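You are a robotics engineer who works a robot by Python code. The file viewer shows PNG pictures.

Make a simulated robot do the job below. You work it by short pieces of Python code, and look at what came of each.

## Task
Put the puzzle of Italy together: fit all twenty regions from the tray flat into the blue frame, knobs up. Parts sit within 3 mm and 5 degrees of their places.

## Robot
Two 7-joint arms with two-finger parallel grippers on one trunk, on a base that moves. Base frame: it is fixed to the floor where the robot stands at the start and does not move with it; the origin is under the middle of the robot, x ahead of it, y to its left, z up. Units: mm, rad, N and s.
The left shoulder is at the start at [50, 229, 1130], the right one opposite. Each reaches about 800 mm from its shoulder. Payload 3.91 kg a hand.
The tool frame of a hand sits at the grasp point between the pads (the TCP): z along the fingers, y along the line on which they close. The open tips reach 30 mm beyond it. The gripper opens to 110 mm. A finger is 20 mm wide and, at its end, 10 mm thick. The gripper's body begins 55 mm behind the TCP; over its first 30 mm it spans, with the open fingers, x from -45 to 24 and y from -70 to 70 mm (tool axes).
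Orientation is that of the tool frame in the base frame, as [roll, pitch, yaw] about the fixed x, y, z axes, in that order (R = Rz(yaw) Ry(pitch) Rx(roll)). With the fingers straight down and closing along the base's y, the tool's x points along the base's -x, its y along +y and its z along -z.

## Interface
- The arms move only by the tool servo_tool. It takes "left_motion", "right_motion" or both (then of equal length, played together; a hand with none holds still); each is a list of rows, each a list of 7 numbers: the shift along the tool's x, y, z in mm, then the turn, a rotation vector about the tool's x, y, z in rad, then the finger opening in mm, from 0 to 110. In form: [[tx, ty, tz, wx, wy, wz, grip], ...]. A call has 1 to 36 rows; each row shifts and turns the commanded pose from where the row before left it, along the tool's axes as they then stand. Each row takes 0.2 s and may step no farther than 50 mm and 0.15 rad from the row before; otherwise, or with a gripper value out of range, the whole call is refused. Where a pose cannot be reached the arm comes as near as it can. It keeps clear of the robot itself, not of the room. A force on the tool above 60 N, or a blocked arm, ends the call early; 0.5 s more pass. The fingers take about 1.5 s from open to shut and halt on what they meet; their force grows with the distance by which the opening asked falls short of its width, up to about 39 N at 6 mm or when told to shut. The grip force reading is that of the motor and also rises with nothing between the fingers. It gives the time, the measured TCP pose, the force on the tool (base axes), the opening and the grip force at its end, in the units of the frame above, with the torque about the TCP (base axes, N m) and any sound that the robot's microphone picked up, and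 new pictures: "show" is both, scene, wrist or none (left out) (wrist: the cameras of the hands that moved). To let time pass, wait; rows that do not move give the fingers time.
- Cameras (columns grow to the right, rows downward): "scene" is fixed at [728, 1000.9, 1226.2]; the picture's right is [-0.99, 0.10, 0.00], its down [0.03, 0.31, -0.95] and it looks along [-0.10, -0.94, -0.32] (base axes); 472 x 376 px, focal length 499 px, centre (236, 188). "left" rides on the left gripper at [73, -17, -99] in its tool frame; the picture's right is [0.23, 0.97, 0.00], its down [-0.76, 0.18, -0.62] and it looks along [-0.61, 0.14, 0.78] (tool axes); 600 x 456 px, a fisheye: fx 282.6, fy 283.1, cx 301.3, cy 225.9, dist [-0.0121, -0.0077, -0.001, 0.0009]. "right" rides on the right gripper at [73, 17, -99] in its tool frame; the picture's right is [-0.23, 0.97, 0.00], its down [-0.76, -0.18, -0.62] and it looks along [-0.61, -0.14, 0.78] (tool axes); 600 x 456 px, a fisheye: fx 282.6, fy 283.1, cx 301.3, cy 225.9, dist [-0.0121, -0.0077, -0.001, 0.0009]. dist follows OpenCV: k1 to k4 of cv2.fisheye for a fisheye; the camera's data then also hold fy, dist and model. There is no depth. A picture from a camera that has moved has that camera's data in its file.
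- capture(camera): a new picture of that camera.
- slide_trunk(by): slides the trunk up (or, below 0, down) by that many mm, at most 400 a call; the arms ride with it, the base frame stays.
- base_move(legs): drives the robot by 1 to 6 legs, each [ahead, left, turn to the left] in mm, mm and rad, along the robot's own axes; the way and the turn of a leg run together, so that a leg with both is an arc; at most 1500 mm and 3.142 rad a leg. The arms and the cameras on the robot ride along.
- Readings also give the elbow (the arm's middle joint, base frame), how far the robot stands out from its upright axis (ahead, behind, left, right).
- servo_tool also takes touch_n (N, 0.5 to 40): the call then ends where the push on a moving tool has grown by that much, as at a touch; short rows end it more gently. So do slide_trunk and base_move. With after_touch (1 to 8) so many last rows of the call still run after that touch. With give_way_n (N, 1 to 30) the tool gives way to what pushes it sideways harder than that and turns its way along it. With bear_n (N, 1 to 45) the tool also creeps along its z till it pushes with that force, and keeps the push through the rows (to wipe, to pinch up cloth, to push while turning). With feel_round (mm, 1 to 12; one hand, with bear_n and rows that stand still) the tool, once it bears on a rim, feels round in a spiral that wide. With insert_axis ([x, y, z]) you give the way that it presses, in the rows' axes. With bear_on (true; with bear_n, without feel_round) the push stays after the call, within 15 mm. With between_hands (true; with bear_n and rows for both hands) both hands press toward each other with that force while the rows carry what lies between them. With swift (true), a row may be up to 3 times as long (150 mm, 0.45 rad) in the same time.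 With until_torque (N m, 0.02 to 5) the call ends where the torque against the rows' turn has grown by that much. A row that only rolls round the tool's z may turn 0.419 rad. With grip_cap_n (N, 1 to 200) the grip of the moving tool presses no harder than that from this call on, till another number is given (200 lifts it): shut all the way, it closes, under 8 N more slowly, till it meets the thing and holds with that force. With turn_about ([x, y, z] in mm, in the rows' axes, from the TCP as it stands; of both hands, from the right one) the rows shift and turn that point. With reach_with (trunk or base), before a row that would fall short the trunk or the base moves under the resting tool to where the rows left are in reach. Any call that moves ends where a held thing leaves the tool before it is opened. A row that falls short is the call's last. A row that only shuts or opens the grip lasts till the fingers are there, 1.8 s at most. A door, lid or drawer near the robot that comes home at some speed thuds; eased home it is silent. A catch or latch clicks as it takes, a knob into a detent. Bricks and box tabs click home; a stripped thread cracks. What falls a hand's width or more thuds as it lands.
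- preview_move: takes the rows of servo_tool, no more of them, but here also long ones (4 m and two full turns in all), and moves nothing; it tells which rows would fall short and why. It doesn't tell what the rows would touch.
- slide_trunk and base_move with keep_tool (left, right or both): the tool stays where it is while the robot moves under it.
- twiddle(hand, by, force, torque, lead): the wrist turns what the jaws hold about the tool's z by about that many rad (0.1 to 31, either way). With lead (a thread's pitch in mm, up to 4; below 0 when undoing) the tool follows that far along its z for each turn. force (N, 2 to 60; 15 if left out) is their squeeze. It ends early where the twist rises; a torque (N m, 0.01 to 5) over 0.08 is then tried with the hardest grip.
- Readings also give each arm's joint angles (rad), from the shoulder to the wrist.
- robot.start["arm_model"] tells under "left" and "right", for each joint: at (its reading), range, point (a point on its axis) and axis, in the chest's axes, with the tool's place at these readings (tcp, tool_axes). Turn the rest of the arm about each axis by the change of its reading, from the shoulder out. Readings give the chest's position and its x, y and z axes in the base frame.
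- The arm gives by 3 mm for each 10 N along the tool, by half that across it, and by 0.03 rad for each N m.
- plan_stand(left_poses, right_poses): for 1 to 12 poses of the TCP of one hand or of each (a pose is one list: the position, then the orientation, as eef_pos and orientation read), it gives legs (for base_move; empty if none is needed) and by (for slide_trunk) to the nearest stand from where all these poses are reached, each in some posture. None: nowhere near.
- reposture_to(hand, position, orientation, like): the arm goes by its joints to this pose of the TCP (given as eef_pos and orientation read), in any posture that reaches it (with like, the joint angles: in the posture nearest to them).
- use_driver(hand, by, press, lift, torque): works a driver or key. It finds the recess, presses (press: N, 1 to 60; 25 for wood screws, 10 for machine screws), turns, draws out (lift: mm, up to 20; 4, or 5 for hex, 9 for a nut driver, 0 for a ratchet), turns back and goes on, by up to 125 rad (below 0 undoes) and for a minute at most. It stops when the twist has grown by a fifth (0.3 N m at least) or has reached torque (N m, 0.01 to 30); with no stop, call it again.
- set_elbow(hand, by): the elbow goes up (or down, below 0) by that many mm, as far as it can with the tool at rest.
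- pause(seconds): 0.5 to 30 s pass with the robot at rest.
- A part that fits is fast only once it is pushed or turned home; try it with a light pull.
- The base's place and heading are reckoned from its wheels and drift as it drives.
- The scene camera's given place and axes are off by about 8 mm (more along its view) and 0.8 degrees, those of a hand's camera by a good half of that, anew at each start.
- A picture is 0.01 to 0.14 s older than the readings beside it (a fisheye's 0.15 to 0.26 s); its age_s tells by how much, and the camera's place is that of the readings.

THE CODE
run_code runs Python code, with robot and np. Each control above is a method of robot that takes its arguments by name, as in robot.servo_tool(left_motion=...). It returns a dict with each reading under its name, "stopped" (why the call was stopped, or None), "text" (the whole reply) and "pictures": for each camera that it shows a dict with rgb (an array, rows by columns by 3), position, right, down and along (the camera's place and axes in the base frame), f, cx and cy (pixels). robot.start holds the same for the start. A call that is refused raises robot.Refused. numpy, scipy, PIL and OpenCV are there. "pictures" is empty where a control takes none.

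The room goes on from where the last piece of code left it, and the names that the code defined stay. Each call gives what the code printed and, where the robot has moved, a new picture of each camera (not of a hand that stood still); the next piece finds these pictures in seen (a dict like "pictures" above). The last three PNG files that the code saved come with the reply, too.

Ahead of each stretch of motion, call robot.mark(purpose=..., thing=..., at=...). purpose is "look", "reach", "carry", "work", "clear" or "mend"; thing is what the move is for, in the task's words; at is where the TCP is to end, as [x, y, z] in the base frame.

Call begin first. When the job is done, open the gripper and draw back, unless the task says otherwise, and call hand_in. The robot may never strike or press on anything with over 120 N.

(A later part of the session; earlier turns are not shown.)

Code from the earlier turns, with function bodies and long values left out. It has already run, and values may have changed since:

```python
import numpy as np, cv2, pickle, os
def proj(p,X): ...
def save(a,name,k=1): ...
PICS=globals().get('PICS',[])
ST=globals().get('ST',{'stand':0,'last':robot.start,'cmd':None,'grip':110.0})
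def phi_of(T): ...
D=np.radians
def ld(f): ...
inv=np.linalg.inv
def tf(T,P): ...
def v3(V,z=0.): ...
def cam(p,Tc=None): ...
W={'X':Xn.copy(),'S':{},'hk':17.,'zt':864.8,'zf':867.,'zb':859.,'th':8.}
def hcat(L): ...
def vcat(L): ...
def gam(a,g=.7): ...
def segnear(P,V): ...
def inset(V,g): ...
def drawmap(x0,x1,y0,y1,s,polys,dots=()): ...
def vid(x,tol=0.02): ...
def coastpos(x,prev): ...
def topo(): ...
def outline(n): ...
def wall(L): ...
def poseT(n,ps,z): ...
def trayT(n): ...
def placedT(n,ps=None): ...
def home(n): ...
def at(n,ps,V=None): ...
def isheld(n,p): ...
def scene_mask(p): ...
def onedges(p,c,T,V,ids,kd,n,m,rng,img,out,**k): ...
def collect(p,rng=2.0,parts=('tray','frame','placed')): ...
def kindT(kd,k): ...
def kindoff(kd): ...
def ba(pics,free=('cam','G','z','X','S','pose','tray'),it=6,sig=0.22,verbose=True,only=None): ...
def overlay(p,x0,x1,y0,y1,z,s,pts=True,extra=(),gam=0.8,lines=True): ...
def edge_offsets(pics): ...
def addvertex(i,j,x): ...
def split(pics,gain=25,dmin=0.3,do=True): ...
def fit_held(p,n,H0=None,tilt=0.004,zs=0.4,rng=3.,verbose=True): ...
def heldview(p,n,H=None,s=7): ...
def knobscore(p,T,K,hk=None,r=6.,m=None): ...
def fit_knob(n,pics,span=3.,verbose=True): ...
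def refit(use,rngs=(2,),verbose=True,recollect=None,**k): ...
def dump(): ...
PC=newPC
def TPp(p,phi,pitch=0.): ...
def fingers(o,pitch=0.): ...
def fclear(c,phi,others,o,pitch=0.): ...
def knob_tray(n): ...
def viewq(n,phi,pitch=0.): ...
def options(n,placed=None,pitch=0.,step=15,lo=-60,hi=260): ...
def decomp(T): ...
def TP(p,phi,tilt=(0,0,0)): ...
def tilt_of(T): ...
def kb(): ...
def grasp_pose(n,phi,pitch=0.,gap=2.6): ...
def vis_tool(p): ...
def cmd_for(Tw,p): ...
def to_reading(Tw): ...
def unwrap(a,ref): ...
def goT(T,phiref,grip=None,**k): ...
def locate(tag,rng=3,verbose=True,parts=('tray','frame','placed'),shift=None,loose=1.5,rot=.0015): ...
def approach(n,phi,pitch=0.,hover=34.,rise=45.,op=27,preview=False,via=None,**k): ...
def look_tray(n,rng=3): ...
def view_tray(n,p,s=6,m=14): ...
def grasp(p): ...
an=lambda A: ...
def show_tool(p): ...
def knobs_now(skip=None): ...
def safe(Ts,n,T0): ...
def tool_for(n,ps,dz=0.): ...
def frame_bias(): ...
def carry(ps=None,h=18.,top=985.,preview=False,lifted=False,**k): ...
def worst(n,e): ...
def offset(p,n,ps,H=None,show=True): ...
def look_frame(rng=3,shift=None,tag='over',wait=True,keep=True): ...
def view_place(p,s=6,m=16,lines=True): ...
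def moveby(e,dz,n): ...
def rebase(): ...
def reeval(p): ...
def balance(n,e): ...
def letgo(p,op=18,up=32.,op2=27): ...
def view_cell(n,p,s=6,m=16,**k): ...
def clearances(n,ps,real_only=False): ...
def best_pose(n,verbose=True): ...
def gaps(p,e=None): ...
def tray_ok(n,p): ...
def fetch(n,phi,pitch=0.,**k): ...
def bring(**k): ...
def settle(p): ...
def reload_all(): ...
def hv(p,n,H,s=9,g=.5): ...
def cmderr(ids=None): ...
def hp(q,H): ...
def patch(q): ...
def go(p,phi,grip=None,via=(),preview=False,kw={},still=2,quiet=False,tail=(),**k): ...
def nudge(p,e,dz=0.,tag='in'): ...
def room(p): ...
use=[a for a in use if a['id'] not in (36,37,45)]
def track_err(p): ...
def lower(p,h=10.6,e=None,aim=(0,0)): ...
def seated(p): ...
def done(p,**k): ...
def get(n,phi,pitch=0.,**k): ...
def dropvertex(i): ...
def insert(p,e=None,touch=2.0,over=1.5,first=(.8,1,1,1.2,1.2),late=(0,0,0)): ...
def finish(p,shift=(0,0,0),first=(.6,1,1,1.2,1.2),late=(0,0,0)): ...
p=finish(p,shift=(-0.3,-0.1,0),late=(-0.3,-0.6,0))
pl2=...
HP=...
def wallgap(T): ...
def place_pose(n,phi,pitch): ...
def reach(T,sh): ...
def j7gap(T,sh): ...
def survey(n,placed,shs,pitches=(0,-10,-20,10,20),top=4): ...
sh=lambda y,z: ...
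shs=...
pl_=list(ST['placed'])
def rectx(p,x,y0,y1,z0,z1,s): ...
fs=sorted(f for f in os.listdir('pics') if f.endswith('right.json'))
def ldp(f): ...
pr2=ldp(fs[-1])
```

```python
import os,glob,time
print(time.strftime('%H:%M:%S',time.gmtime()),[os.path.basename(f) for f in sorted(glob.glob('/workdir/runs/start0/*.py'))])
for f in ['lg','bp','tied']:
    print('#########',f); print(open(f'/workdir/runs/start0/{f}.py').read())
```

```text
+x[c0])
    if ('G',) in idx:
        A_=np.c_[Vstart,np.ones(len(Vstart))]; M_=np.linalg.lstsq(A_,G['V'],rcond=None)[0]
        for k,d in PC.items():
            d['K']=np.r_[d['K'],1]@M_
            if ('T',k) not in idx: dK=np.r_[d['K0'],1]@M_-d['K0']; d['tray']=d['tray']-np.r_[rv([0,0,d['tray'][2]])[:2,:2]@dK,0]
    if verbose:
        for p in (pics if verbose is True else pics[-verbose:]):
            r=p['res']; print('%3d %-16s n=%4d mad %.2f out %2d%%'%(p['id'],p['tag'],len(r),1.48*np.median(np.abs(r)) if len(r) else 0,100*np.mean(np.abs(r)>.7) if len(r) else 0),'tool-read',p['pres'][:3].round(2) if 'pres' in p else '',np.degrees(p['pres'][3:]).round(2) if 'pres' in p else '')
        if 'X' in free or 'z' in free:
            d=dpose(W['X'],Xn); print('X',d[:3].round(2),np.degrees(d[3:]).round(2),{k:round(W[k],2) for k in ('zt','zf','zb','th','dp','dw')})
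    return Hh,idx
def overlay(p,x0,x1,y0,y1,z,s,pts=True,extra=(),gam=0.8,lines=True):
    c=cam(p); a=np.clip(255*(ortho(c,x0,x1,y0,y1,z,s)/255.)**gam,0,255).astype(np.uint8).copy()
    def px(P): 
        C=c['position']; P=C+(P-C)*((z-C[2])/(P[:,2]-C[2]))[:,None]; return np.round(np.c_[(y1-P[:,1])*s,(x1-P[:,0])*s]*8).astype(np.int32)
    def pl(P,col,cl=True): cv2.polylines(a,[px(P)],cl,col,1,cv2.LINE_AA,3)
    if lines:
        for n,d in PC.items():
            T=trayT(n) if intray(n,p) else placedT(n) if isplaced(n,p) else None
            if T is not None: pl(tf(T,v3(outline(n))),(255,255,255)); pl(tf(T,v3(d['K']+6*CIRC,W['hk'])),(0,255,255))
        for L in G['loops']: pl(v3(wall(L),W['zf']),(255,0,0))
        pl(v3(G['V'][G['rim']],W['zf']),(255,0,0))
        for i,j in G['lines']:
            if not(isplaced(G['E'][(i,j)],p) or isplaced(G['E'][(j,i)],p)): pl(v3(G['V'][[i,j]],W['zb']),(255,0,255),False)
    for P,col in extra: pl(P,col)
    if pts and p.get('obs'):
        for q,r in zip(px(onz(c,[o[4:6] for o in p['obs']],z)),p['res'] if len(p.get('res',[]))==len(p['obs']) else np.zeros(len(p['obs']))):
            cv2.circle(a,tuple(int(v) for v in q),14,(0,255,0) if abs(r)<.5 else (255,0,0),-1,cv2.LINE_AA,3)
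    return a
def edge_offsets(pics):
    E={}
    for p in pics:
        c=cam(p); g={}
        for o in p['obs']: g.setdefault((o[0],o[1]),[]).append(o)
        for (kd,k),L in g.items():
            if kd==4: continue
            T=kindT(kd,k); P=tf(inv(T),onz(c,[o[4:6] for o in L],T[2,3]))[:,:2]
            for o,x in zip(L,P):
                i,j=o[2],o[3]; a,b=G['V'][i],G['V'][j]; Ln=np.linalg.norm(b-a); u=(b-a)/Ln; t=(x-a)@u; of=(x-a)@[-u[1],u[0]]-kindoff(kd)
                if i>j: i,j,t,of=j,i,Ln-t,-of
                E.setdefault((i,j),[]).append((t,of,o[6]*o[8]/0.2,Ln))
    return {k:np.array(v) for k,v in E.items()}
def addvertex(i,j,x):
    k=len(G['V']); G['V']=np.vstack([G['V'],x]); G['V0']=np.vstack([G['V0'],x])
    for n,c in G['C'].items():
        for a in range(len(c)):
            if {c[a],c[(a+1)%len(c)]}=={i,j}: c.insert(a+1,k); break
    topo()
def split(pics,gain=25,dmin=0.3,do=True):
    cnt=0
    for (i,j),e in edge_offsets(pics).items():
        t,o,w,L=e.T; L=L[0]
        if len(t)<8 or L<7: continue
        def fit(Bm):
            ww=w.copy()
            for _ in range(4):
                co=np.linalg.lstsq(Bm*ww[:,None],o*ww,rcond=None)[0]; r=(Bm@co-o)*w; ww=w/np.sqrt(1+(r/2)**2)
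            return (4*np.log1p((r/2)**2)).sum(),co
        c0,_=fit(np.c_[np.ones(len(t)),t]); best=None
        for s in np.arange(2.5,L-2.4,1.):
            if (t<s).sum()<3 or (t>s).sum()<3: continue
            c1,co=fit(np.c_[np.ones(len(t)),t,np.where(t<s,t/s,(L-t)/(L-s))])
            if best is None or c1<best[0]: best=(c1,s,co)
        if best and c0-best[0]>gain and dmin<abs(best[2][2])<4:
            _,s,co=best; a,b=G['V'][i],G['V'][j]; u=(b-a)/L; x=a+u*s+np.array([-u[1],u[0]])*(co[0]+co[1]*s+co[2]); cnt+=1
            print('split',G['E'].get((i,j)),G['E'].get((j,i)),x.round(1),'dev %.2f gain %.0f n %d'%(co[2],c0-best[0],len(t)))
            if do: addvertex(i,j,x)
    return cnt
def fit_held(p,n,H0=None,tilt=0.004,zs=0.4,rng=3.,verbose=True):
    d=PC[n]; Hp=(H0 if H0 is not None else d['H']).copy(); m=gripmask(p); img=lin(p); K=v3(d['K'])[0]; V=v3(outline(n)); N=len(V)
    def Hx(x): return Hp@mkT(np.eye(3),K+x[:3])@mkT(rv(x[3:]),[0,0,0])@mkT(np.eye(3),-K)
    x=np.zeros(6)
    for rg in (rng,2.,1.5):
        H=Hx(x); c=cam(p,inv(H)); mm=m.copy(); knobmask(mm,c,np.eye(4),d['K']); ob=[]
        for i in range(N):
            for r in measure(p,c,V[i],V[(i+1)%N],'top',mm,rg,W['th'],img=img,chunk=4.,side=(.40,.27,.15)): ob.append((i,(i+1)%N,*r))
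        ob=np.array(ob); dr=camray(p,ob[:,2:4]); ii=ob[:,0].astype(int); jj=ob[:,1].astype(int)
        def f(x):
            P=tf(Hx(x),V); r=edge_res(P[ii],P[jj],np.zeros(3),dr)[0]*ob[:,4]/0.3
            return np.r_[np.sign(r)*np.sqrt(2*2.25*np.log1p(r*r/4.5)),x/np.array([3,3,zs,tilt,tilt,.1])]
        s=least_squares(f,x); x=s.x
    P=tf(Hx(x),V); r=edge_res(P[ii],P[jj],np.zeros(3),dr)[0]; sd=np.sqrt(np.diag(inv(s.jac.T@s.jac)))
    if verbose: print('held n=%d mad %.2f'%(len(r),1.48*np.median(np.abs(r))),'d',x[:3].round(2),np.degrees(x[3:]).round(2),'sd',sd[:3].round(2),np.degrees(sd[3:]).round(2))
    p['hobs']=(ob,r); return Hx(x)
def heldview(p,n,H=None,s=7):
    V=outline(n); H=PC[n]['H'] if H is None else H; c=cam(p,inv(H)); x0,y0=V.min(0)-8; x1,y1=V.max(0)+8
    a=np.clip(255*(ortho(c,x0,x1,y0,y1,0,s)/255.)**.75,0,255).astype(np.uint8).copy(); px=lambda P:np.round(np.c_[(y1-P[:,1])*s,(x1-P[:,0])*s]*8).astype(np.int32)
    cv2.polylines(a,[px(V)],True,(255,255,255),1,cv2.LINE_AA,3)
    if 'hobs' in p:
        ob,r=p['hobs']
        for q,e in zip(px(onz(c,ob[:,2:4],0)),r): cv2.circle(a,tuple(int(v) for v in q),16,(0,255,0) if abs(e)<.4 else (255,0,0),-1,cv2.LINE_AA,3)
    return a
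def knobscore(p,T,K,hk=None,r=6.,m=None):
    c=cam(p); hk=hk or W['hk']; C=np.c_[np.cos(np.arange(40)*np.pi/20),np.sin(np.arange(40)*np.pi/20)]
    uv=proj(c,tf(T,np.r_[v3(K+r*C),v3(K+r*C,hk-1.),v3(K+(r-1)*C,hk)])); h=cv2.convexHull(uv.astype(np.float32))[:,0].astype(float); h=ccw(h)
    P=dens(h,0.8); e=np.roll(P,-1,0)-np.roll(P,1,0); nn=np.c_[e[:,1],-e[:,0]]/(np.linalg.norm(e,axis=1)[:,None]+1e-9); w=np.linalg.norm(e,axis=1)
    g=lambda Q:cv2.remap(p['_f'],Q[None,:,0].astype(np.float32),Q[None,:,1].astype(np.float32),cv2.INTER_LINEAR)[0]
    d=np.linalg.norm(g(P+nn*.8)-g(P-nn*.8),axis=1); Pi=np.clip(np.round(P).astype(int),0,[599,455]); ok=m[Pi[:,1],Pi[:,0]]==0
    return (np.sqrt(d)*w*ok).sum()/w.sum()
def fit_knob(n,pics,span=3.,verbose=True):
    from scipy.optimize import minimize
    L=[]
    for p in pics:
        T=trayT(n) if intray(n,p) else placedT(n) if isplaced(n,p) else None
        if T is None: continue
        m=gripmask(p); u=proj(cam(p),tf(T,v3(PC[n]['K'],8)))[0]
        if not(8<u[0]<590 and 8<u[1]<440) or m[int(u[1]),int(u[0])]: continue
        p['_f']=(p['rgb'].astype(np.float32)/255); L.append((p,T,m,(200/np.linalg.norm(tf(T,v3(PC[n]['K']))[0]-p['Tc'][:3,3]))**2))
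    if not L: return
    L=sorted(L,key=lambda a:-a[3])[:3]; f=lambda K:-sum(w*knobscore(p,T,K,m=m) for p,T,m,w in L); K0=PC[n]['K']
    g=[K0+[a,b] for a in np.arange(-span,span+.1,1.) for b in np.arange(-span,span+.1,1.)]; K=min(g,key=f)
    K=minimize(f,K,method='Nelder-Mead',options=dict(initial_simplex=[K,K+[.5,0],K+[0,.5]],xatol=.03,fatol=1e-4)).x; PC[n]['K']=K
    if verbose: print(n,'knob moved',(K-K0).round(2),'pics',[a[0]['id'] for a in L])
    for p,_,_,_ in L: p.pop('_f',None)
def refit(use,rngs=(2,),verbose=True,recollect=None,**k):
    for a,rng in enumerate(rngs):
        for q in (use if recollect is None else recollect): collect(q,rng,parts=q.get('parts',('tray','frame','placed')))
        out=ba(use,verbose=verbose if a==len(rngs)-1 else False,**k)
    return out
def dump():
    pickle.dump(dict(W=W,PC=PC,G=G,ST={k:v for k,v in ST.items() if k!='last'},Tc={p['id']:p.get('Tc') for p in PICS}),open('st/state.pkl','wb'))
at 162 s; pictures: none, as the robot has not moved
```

```python
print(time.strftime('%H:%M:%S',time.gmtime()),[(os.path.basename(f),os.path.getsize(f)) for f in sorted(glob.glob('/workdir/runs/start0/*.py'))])
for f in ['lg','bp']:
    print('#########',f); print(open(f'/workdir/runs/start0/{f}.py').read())
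```

```text
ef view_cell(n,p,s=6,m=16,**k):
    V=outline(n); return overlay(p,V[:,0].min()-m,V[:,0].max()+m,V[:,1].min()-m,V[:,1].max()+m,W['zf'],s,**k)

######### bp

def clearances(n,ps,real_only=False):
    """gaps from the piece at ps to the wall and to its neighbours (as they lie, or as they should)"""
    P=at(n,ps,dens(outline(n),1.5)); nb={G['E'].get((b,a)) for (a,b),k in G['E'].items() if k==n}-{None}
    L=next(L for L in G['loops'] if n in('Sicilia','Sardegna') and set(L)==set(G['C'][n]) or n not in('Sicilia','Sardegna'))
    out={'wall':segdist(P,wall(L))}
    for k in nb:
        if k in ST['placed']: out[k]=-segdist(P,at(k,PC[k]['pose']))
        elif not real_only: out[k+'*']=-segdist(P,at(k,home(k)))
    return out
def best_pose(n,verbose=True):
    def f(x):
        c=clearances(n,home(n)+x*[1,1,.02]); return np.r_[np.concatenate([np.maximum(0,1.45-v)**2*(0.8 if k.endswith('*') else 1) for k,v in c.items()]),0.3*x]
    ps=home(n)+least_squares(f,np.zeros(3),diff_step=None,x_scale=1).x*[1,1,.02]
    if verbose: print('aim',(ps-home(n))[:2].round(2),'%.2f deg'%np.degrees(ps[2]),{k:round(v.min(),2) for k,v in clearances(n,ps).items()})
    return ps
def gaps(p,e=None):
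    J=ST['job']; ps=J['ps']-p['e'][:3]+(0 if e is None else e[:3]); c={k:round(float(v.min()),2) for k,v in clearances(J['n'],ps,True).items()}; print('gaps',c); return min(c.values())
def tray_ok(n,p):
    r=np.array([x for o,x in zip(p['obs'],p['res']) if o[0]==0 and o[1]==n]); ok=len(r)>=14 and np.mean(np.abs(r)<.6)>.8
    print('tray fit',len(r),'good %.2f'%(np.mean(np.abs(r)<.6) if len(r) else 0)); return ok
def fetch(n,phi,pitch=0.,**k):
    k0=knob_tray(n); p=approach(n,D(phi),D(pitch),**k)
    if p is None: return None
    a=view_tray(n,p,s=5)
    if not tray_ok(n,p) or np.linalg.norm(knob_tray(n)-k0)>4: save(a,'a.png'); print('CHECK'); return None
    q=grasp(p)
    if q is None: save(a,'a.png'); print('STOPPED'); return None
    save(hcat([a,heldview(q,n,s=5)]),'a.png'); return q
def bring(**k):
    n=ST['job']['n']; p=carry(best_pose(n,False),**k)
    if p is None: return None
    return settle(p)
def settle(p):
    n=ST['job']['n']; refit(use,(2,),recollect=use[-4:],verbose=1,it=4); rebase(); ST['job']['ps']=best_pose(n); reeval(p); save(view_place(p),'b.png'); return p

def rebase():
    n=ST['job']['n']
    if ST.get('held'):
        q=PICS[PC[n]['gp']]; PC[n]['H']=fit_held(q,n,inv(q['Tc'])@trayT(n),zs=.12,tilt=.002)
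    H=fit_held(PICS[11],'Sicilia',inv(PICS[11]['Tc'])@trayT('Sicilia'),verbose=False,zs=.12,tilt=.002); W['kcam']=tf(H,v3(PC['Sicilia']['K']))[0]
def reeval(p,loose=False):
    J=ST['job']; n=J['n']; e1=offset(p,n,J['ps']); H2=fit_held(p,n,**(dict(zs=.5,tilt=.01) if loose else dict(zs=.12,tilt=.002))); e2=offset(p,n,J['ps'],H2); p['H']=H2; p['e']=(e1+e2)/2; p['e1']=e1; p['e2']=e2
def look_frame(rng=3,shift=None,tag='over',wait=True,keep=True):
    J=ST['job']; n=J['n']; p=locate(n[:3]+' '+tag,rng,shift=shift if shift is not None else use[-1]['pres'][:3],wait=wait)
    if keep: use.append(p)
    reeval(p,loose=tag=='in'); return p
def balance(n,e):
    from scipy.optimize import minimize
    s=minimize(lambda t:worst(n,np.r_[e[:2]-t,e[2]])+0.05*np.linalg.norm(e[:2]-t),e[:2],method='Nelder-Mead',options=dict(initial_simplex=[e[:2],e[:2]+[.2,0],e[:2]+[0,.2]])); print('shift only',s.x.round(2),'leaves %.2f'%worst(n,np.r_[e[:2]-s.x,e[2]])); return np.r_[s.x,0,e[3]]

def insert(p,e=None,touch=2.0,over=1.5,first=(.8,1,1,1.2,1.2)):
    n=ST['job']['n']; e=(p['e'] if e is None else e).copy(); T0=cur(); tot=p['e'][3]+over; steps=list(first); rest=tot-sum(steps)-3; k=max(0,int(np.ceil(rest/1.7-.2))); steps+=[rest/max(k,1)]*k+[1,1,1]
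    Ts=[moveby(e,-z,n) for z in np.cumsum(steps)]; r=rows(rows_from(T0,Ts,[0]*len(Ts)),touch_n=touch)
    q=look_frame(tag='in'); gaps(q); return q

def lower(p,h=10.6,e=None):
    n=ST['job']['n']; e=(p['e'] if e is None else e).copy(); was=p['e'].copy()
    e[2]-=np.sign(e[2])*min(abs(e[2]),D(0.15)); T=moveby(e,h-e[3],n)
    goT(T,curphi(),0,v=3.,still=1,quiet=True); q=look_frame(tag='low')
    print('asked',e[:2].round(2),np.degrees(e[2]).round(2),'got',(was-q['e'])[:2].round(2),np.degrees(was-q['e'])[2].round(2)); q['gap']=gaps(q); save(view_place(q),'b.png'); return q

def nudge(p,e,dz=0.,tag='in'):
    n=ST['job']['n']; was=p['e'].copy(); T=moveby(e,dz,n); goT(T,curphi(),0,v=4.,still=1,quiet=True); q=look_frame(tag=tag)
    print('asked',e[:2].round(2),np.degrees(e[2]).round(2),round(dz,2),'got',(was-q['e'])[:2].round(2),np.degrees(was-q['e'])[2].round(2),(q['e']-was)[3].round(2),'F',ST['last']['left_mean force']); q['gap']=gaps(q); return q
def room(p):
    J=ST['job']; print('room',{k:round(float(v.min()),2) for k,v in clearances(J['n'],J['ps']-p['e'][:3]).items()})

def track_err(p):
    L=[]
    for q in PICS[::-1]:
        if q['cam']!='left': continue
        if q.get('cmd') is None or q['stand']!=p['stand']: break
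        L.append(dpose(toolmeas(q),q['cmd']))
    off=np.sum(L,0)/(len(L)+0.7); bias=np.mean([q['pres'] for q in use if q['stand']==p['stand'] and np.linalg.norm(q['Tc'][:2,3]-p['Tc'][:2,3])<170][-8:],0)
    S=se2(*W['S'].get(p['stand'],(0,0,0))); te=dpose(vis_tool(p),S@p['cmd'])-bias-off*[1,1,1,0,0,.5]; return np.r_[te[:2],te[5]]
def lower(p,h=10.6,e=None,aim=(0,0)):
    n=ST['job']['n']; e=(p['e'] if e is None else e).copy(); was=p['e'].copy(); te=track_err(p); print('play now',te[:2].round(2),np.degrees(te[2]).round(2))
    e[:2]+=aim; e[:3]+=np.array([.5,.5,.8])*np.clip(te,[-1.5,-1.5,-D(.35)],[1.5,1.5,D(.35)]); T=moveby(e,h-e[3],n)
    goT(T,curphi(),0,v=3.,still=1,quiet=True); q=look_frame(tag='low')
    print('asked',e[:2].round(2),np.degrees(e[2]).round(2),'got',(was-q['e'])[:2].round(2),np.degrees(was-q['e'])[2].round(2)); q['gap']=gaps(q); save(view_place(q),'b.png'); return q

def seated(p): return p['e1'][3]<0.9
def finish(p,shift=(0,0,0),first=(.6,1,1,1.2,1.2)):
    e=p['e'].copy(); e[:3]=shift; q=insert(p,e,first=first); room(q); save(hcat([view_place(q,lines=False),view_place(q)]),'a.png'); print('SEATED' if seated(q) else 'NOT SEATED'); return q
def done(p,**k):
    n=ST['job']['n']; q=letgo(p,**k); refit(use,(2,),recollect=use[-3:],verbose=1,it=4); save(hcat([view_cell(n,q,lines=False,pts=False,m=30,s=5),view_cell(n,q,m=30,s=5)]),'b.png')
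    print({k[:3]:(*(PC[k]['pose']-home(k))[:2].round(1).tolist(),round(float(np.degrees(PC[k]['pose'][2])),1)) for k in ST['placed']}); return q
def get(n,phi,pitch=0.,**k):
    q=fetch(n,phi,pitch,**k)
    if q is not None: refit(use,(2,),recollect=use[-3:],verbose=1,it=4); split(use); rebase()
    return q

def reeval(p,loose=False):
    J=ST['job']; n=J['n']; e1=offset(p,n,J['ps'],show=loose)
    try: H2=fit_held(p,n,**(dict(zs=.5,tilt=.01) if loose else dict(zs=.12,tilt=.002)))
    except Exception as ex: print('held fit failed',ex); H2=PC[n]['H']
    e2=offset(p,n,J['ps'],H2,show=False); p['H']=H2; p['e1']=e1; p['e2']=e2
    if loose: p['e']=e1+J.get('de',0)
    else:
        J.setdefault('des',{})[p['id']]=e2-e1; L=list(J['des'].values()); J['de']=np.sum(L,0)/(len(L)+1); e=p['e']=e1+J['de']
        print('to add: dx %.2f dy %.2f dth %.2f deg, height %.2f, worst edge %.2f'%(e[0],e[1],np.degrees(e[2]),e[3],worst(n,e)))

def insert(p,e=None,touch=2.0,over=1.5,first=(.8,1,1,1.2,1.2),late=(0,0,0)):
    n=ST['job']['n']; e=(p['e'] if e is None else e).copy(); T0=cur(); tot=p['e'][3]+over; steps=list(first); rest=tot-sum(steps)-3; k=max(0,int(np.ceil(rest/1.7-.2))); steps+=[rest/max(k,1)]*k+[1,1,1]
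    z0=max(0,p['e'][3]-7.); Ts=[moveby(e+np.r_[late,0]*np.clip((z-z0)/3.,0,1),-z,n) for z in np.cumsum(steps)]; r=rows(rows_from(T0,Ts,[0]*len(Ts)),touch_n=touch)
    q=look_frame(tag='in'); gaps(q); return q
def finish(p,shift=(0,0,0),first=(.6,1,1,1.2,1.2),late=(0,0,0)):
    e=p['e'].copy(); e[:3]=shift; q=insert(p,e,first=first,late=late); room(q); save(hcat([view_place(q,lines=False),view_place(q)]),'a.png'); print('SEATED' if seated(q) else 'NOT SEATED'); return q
at 162 s; pictures: none, as the robot has not moved
```

```python
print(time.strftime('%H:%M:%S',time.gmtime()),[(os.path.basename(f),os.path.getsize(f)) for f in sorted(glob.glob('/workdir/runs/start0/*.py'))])
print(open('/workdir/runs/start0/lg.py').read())
import re
for fn in ['drive','plan','note','cur','curphi','brief','rows','Rdown','phi_of','prior','snap']:
    f=globals()[fn]; print(fn,f.__code__.co_filename,f.__code__.co_firstlineno)
```

```text
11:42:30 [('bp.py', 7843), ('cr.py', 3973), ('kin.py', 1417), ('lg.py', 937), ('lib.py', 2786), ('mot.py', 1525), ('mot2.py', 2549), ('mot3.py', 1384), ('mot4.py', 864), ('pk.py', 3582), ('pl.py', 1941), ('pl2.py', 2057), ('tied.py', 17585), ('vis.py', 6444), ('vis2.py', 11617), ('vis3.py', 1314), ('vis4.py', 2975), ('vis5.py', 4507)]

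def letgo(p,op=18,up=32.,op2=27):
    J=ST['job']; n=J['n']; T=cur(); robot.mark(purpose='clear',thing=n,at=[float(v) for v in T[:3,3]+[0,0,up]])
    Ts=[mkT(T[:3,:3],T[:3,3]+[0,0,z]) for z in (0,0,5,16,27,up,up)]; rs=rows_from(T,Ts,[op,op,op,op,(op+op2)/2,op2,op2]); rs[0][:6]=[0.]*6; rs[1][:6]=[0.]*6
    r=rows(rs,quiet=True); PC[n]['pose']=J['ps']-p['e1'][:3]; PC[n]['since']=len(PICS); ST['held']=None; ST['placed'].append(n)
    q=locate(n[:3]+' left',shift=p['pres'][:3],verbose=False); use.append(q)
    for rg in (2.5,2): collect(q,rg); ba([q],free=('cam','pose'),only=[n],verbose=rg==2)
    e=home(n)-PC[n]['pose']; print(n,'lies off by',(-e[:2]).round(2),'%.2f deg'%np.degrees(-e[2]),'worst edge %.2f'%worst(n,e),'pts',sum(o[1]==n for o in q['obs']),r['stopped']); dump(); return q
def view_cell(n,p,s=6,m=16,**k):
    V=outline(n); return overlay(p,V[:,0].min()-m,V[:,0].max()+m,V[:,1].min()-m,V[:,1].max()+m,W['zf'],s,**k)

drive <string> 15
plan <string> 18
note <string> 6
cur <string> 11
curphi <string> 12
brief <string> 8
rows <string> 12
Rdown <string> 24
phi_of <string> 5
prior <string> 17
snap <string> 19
at 162 s; pictures: none, as the robot has not moved
```

```python
r=robot.capture(camera='scene'); a=r['pictures']['scene']['rgb']
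save(cv2.resize(a,None,fx=2.5,fy=2.5,interpolation=cv2.INTER_CUBIC),'a.png')
# map drawing
s=2.0; x0,x1,y0,y1=470,1000,-450,520
im=np.full((int((x1-x0)*s),int((y1-y0)*s),3),235,np.uint8)
px=lambda P:np.round(np.c_[(y1-P[:,1])*s,(x1-P[:,0])*s]).astype(np.int32)
for n in PC:
    if n in ST['placed']: P=at(n,PC[n]['pose']); cv2.fillPoly(im,[px(P)],(150,200,150)); cv2.polylines(im,[px(P)],True,(0,0,0),1)
    else:
        P=outline(n); cv2.polylines(im,[px(P)],True,(0,0,200),1); 
        Q=tf(trayT(n),v3(outline(n)))[:,:2]; cv2.fillPoly(im,[px(Q)],(240,200,150)); cv2.polylines(im,[px(Q)],True,(0,0,0),1); k=px(knob_tray(n)[None])[0]; cv2.circle(im,tuple(int(v) for v in k),12,(0,0,0),1); cv2.putText(im,n[:4],(int(k[0])+12,int(k[1])),0,.5,(0,0,0),1)
    k=px(PC[n]['K'][None])[0]; cv2.circle(im,tuple(int(v) for v in k),12,(0,0,0),1); cv2.putText(im,n[:4],(int(k[0])+12,int(k[1])),0,.5,(0,0,0),1)
cv2.polylines(im,[px(np.array([[968+.021*(y-80),y] for y in (y0,y1)]))],False,(255,0,0),1)
save(im,'b.png')
for p in PICS: print(p['id'],p['tag'],p['stand'],p['cam'],(p['T'][:3,3]).round(),'use' if any(q is p for q in use) else '',end=' | ')
print(W['S'])
```

```text
0 start 0 left [ 326.  133. 1129.]  | 1 start 0 right [ 332. -120. 1109.]  | 2 start 0 scene [ 326.  133. 1129.]  | 3 after drive 1 left [ 427. -159. 1128.] use | 4 scene1 1 scene [ 427. -159. 1128.]  | 5 right1 1 right [ 209. -290. 1110.]  | 6 tray A 1 left [ 660. -192. 1087.] use | 7 sic hover 1 left [ 651. -170.  949.] use | 8 sic low 1 left [ 652. -169.  894.]  | 9 sic touch 1 left [ 652. -169.  894.] use | 10 sic touch2 1 left [ 652. -169.  894.]  | 11 sic grip 1 left [ 651. -168.  897.] use | 12 sic lifted 1 left [ 651. -168. 1042.] use | 13 frame A 1 left [ 661.  151. 1044.] use | 14 sic way 1 left [595. 215. 975.] use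 | 15 sic hover 1 left [549. 248. 920.] use | 16 sic low 1 left [548. 249. 910.] use | 17 sic in 1 left [547. 249. 898.] use | 18 mainland 1 left [ 781.  304. 1077.] use | 19 scene 1 scene [ 781.  304. 1077.]  | 20 Pug over 1 left [808. -60. 933.]  | 21 Pug over2 1 left [808. -60. 933.] use | 22 scene 1 scene [808. -60. 933.]  | 23 Pug over 1 left [858. -49. 930.]  | 24 Pug over 1 left [858. -49. 930.]  | 25 Pug over 1 left [858. -49. 930.]  | 26 Pug over 1 left [858. -49. 930.] use | 27 Pug grip 1 left [861. -49. 898.] use | 28 Pug over 1 left [709. 211. 920.] use | 29 Pug low 1 left [710. 210. 910.] use | 30 Pug in 1 left [711. 210. 900.] use | 31 Pug left 1 left [709. 211. 931.] use | 32 Cam over 1 left [658.  10. 930.] use | 33 Cam grip 1 left [658.  10. 897.] use | 34 Cam over 1 left [688. 233. 919.] use | 35 Cam low 1 left [691. 233. 910.] use | 36 Cam low 1 left [687. 234. 910.]  | 37 Cam in 1 left [688. 234. 907.]  | 38 Cam in 1 left [690. 233. 900.] use | 39 Cam left 1 left [690. 233. 932.] use | 40 Laz over 1 left [539. -40. 927.] use | 41 Laz grip 1 left [538. -40. 895.] use | 42 Laz over 1 left [735. 298. 917.] use | 43 Laz low 1 left [736. 301. 909.] use | 44 Laz in 1 left [735. 300. 898.] use | 45 Laz in 1 left [735. 300. 898.]  | 46 Laz in 1 left [735. 299. 899.] use | 47 Laz left 1 left [736. 299. 931.] use | 48 Mol over 1 left [ 624. -281.  929.] use | 49 Mol grip 1 left [ 624. -284.  898.] use | 50 Mol over 1 left [718. 230. 919.] use | 51 Mol low 1 left [718. 231. 912.] use | 52 Mol in 1 left [719. 231. 899.] use | 53 Mol left 1 left [718. 231. 933.] use | 54 Abr over 1 left [ 673. -238.  928.] use | 55 Abr grip 1 left [ 673. -238.  897.] use | 56 Abr over 1 left [745. 265. 920.] use | 57 Abr low 1 left [746. 266. 911.] use | 58 Abr in 1 left [746. 265.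 900.] use | 59 Abr left 1 left [746. 266. 933.] use | 60 Mar over 1 left [871. -10. 929.] use | 61 Mar grip 1 left [873. -11. 896.] use | 62 Mar over 1 left [785. 278. 918.] use | 63 Mar low 1 left [786. 280. 909.] use | 64 Mar in 1 left [786. 278. 899.] use | 65 Mar left 1 left [786. 278. 930.] use | 66 Umb over 1 left [ 571. -251.  925.] use | 67 Umb grip 1 left [ 571. -253.  898.] use | 68 Umb over 1 left [779. 307. 919.] use | 69 Umb low 1 left [778. 307. 910.] use | 70 Umb in 1 left [777. 307. 900.] use | 71 Umb left 1 left [778. 308. 933.] use | {1: array([0., 0., 0.])}
at 162 s; pictures: a.png, b.png
```

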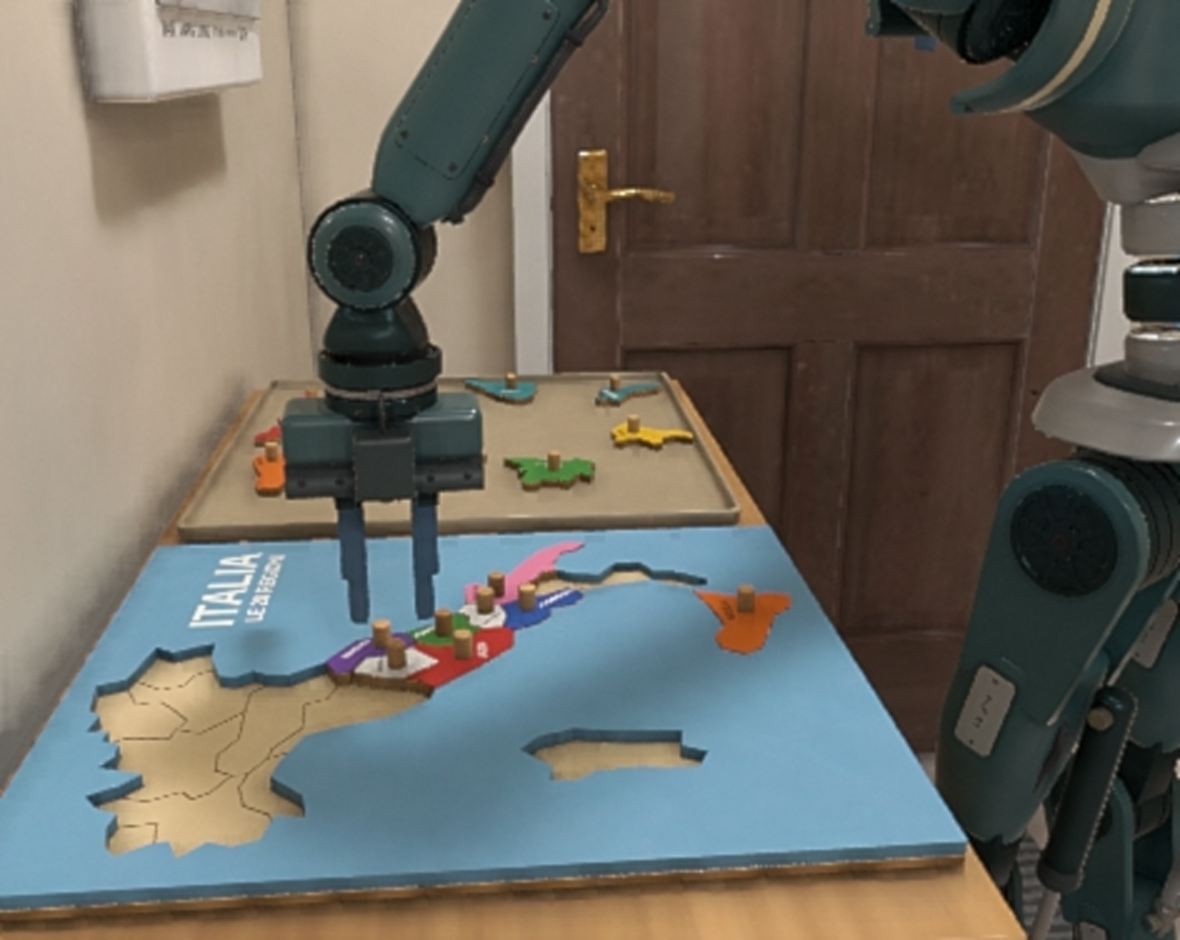

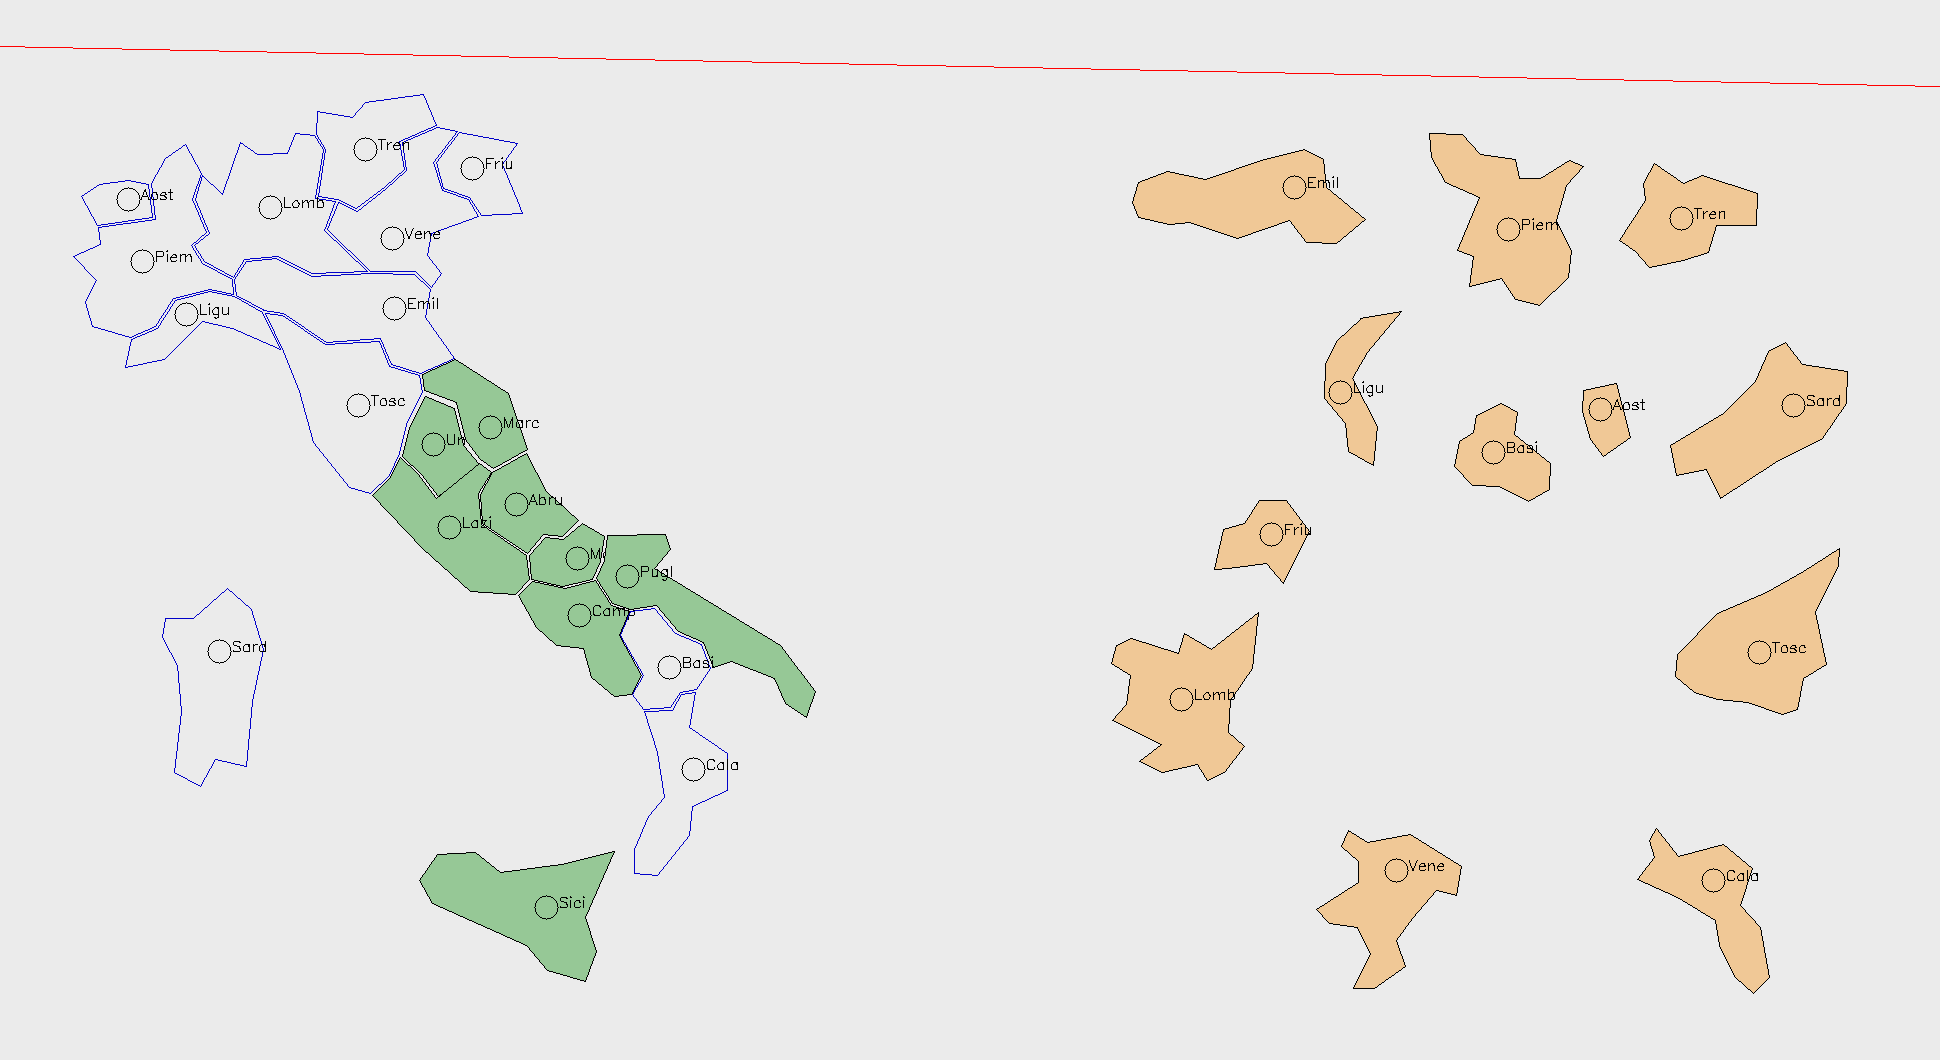

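```python
src='''
HP=np.array([(x,y,z) for x in(-45,24) for y in(-58,58) for z in(-55,-115)]+[(80+a,-17+b,-105+c) for a in(-20,22) for b in(-20,20) for c in(-25,20)]+[(42*np.cos(t),42*np.sin(t),z) for t in np.arange(0,6.28,.4) for z in(-115,-232)],float)
def survey2(n,placed,pitches=(0,-10,-20,-30,10,20),sz=1200.,wgmin=10,rmax=592,ys=np.arange(-100,460,10.),top=8,j7m=20):
    rot=(-PC[n]['tray'][2]+np.pi)%(2*np.pi)-np.pi; ot=[knob_tray(k) for k in PC if k!=n and k not in placed]; op=[PC[k]['K'] for k in placed]; R=[]
    for f in range(-60,300,10):
        for pt in pitches:
            A=grasp_pose(n,D(f),D(pt)); B=place_pose(n,D(f),D(pt)); wg=min(wallgap(A),wallgap(B))
            if wg<wgmin: continue
            rm=min(fclear(knob_tray(n),D(f),ot,26,D(pt)),fclear(PC[n]['K'],D(f)+rot,op,18,D(pt)))
            if rm<3.5: continue
            sa=[(y,j7gap(A,np.array([374,y,sz]))) for y in ys if reach(A,np.array([374,y,sz]))<rmax]; sb=[(y,j7gap(B,np.array([374,y,sz]))) for y in ys if reach(B,np.array([374,y,sz]))<rmax]
            sa=[a for a in sa if j7m<a[1]<358-j7m]; sb=[a for a in sb if j7m<a[1]<358-j7m]
            pr=[(abs(a[0]-b[0]),a[0],b[0]) for a in sa for b in sb if abs(a[1]+np.degrees(rot)-np.degrees(np.arctan2(B[1,3]-b[0],B[0,3]-374)-np.arctan2(A[1,3]-a[0],A[0,3]-374))-b[1])<90]
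            if not pr: continue
            d=min(pr)[0]; L=[x for x in pr if x[0]==d]; v=viewq(n,D(f),D(pt))
            R.append((f,pt,wg,rm,d,L[0][1],L[-1][1],L[0][2],L[-1][2],*v))
    print(n,'turn %.0f'%np.degrees(rot))
    for nm,key in (('one stand',lambda r:(r[4]>0)*9+r[4]*.002+r[10]+0.012*abs(r[1])),('any',lambda r:r[4]*.0006+r[10]+0.012*abs(r[1]))):
        for r in sorted(R,key=key)[:top//2]: print('   %-9s'%nm,'pick %4d pitch %3d wall %3.0f room %4.1f shuttle %3.0f pick y %4.0f..%4.0f place y %4.0f..%4.0f seen %.2f err %.2f'%r)
    return R
'''
open('/workdir/runs/start0/pl3.py','w').write(src); exec(src)
t=time.time(); order=['Toscana','Basilicata','Calabria','Emilia','Veneto','Friuli','Liguria','Lombardia','Trentino','Piemonte','Aosta','Sardegna']; SV={}
for i,n in enumerate(order): SV[n]=survey2(n,ST['placed']+order[:i])
print(time.time()-t)
```

```text
90.. 190 place y  240.. 240 seen 0.77 err 0.22
   any       pick    0 pitch -10 wall  22 room 33.7 shuttle 250 pick y  170.. 170 place y  420.. 420 seen 0.76 err 0.23
Veneto turn 168
   one stand pick   50 pitch   0 wall  14 room 11.8 shuttle   0 pick y   40.. 370 place y   40.. 370 seen 0.67 err 0.28
   one stand pick  -50 pitch   0 wall  11 room  6.9 shuttle   0 pick y   40.. 360 place y   40.. 360 seen 0.74 err 0.28
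   one stand pick   60 pitch   0 wall  26 room  8.9 shuttle   0 pick y   40.. 370 place y   40.. 370 seen 0.65 err 0.30
   one stand pick  -60 pitch   0 wall  24 room  7.9 shuttle   0 pick y   50.. 360 place y   50.. 360 seen 0.71 err 0.31
   any       pick   50 pitch   0 wall  14 room 11.8 shuttle   0 pick y   40.. 370 place y   40.. 370 seen 0.67 err 0.28
   any       pick  -50 pitch   0 wall  11 room  6.9 shuttle   0 pick y   40.. 360 place y   40.. 360 seen 0.74 err 0.28
   any       pick   60 pitch   0 wall  26 room  8.9 shuttle   0 pick y   40.. 370 place y   40.. 370 seen 0.65 err 0.30
   any       pick  -60 pitch   0 wall  24 room  7.9 shuttle   0 pick y   50.. 360 place y   50.. 360 seen 0.71 err 0.31
Friuli turn 106
   one stand pick  240 pitch -10 wall  10 room 27.6 shuttle   0 pick y   20..  80 place y   20..  80 seen 0.50 err 0.57
   one stand pick  250 pitch -20 wall  35 room 23.7 shuttle   0 pick y  -40..   0 place y  -40..   0 seen 0.51 err 0.47
   one stand pick  250 pitch -10 wall  20 room 25.6 shuttle   0 pick y   10..  10 place y   10..  10 seen 0.49 err 0.60
   one stand pick  230 pitch -20 wall  17 room 28.1 shuttle   0 pick y  -10.. 160 place y  -10.. 160 seen 0.54 err 0.48
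   any       pick  240 pitch -10 wall  10 room 27.6 shuttle   0 pick y   20..  80 place y   20..  80 seen 0.50 err 0.57
   any       pick  250 pitch -20 wall  35 room 23.7 shuttle   0 pick y  -40..   0 place y  -40..   0 seen 0.51 err 0.47
   any       pick  250 pitch -10 wall  20 room 25.6 shuttle   0 pick y   10..  10 place y   10..  10 seen 0.49 err 0.60
   any       pick  230 pitch -20 wall  17 room 28.1 shuttle   0 pick y  -10.. 160 place y  -10.. 160 seen 0.54 err 0.48
Liguria turn -73
   one stand pick  100 pitch   0 wall  62 room 72.9 shuttle   0 pick y  220.. 240 place y  220.. 240 seen 0.74 err 0.34
   one stand pick  110 pitch   0 wall  59 room 75.4 shuttle   0 pick y  150.. 240 place y  150.. 240 seen 0.72 err 0.35
   one stand pick  120 pitch   0 wall  57 room 77.7 shuttle   0 pick y  100.. 240 place y  100.. 240 seen 0.61 err 0.42
   one stand pick  260 pitch   0 wall  34 room 70.1 shuttle   0 pick y   80.. 230 place y   80.. 230 seen 0.45 err 0.42
   any       pick  100 pitch   0 wall  62 room 72.9 shuttle   0 pick y  220.. 240 place y  220.. 240 seen 0.74 err 0.34
   any       pick  110 pitch   0 wall  59 room 75.4 shuttle   0 pick y  150.. 240 place y  150.. 240 seen 0.72 err 0.35
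   any       pick   90 pitch   0 wall  69 room 71.1 shuttle  50 pick y  240.. 240 place y  290.. 290 seen 0.71 err 0.33
   any       pick   80 pitch   0 wall  77 room 70.1 shuttle 120 pick y  240.. 240 place y  360.. 360 seen 0.69 err 0.33
Lombardia turn -81
   one stand pick   90 pitch   0 wall  21 room 35.3 shuttle   0 pick y  340.. 440 place y  340.. 440 seen 0.70 err 0.25
   one stand pick   80 pitch   0 wall  30 room 36.3 shuttle   0 pick y  430.. 440 place y  430.. 440 seen 0.69 err 0.25
   one stand pick  100 pitch   0 wall  13 room 35.4 shuttle   0 pick y  260.. 440 place y  260.. 440 seen 0.69 err 0.25
   one stand pick  160 pitch   0 wall  12 room 40.1 shuttle   0 pick y  140.. 440 place y  140.. 440 seen 0.65 err 0.32
   any       pick   90 pitch   0 wall  21 room 35.3 shuttle   0 pick y  340.. 440 place y  340.. 440 seen 0.70 err 0.25
   any       pick   80 pitch   0 wall  30 room 36.3 shuttle   0 pick y  430.. 440 place y  430.. 440 seen 0.69 err 0.25
   any       pick  100 pitch   0 wall  13 room 35.4 shuttle   0 pick y  260.. 440 place y  260.. 440 seen 0.69 err 0.25
   any       pick  160 pitch   0 wall  12 room 40.1 shuttle   0 pick y  140.. 440 place y  140.. 440 seen 0.65 err 0.32
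Trentino turn 25
   one stand pick   10 pitch -30 wall  12 room 21.3 shuttle   0 pick y   10..  60 place y   10..  60 seen 0.69 err 0.32
   one stand pick    0 pitch -30 wall  20 room 23.0 shuttle  10 pick y   80..  80 place y   90..  90 seen 0.67 err 0.33
   one stand pick  -10 pitch -30 wall  30 room 24.6 shuttle  90 pick y   90..  90 place y  180.. 180 seen 0.67 err 0.33
   one stand pick  -10 pitch -20 wall  14 room 25.2 shuttle 150 pick y   50..  50 place y  200.. 200 seen 0.65 err 0.33
   any       pick  -10 pitch -20 wall  14 room 25.2 shuttle 150 pick y   50..  50 place y  200.. 200 seen 0.65 err 0.33
   any       pick   10 pitch -30 wall  12 room 21.3 shuttle   0 pick y   10..  60 place y   10..  60 seen 0.69 err 0.32
   any       pick    0 pitch -30 wall  20 room 23.0 shuttle  10 pick y   80..  80 place y   90..  90 seen 0.67 err 0.33
   any       pick  -20 pitch -20 wall  24 room 24.9 shuttle 220 pick y   60..  60 place y  280.. 280 seen 0.64 err 0.33
Piemonte turn -60
   one stand pick  240 pitch  10 wall  22 room  8.4 shuttle  50 pick y   40..  40 place y   90..  90 seen 0.76 err 0.22
   one stand pick  230 pitch  10 wall  23 room  6.1 shuttle  50 pick y   50..  50 place y  100.. 100 seen 0.70 err 0.26
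   one stand pick  220 pitch  10 wall  15 room  5.5 shuttle  50 pick y   60..  60 place y  110.. 110 seen 0.70 err 0.27
   one stand pick  260 pitch   0 wall  13 room 16.5 shuttle 100 pick y   40..  40 place y  140.. 140 seen 0.68 err 0.29
   any       pick  100 pitch   0 wall  15 room 19.9 shuttle 130 pick y   40..  40 place y  170.. 170 seen 0.72 err 0.24
   any       pick   90 pitch   0 wall  17 room 18.2 shuttle 190 pick y   40..  40 place y  230.. 230 seen 0.71 err 0.23
   any       pick  260 pitch   0 wall  13 room 16.5 shuttle 100 pick y   40..  40 place y  140.. 140 seen 0.68 err 0.29
   any       pick  270 pitch   0 wall  17 room 18.2 shuttle 110 pick y   30..  30 place y  140.. 140 seen 0.67 err 0.29
Aosta turn -97
   one stand pick  140 pitch -30 wall  15 room  4.3 shuttle 140 pick y  -70.. -70 place y   70..  70 seen 0.41 err 0.62
   one stand pick  270 pitch  20 wall  16 room  9.3 shuttle  70 pick y   40..  40 place y  110.. 110 seen 0.15 err 0.91
   one stand pick  130 pitch -20 wall  27 room  8.9 shuttle 160 pick y    0..   0 place y  160.. 160 seen 0.37 err 0.74
   one stand pick  130 pitch -30 wall  30 room  6.7 shuttle 200 pick y  -60.. -60 place y  140.. 140 seen 0.48 err 0.54
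   any       pick  100 pitch -20 wall  53 room 11.2 shuttle 370 pick y   30..  30 place y  400.. 400 seen 0.52 err 0.46
   any       pick  100 pitch -10 wall  37 room 13.5 shuttle 360 pick y   70..  70 place y  430.. 430 seen 0.41 err 0.61
   any       pick  130 pitch -30 wall  30 room  6.7 shuttle 200 pick y  -60.. -60 place y  140.. 140 seen 0.48 err 0.54
   any       pick  110 pitch -30 wall  59 room 11.1 shuttle 330 pick y  -30.. -30 place y  300.. 300 seen 0.54 err 0.49
Sardegna turn 51
   one stand pick  200 pitch   0 wall  68 room 99.0 shuttle   0 pick y  -90..  20 place y  -90..  20 seen 0.77 err 0.24
   one stand pick  170 pitch   0 wall  57 room 99.0 shuttle   0 pick y  -90..  20 place y  -90..  20 seen 0.71 err 0.24
   one stand pick  180 pitch   0 wall  62 room 99.0 shuttle   0 pick y  -90..  20 place y  -90..  20 seen 0.75 err 0.25
   one stand pick  210 pitch   0 wall  75 room 99.0 shuttle   0 pick y  -90..  20 place y  -90..  20 seen 0.77 err 0.25
   any       pick  200 pitch   0 wall  68 room 99.0 shuttle   0 pick y  -90..  20 place y  -90..  20 seen 0.77 err 0.24
   any       pick  170 pitch   0 wall  57 room 99.0 shuttle   0 pick y  -90..  20 place y  -90..  20 seen 0.71 err 0.24
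   any       pick  180 pitch   0 wall  62 room 99.0 shuttle   0 pick y  -90..  20 place y  -90..  20 seen 0.75 err 0.25
   any       pick  210 pitch   0 wall  75 room 99.0 shuttle   0 pick y  -90..  20 place y  -90..  20 seen 0.77 err 0.25
33.93334460258484
at 162 s; pictures: none, as the robot has not moved
```

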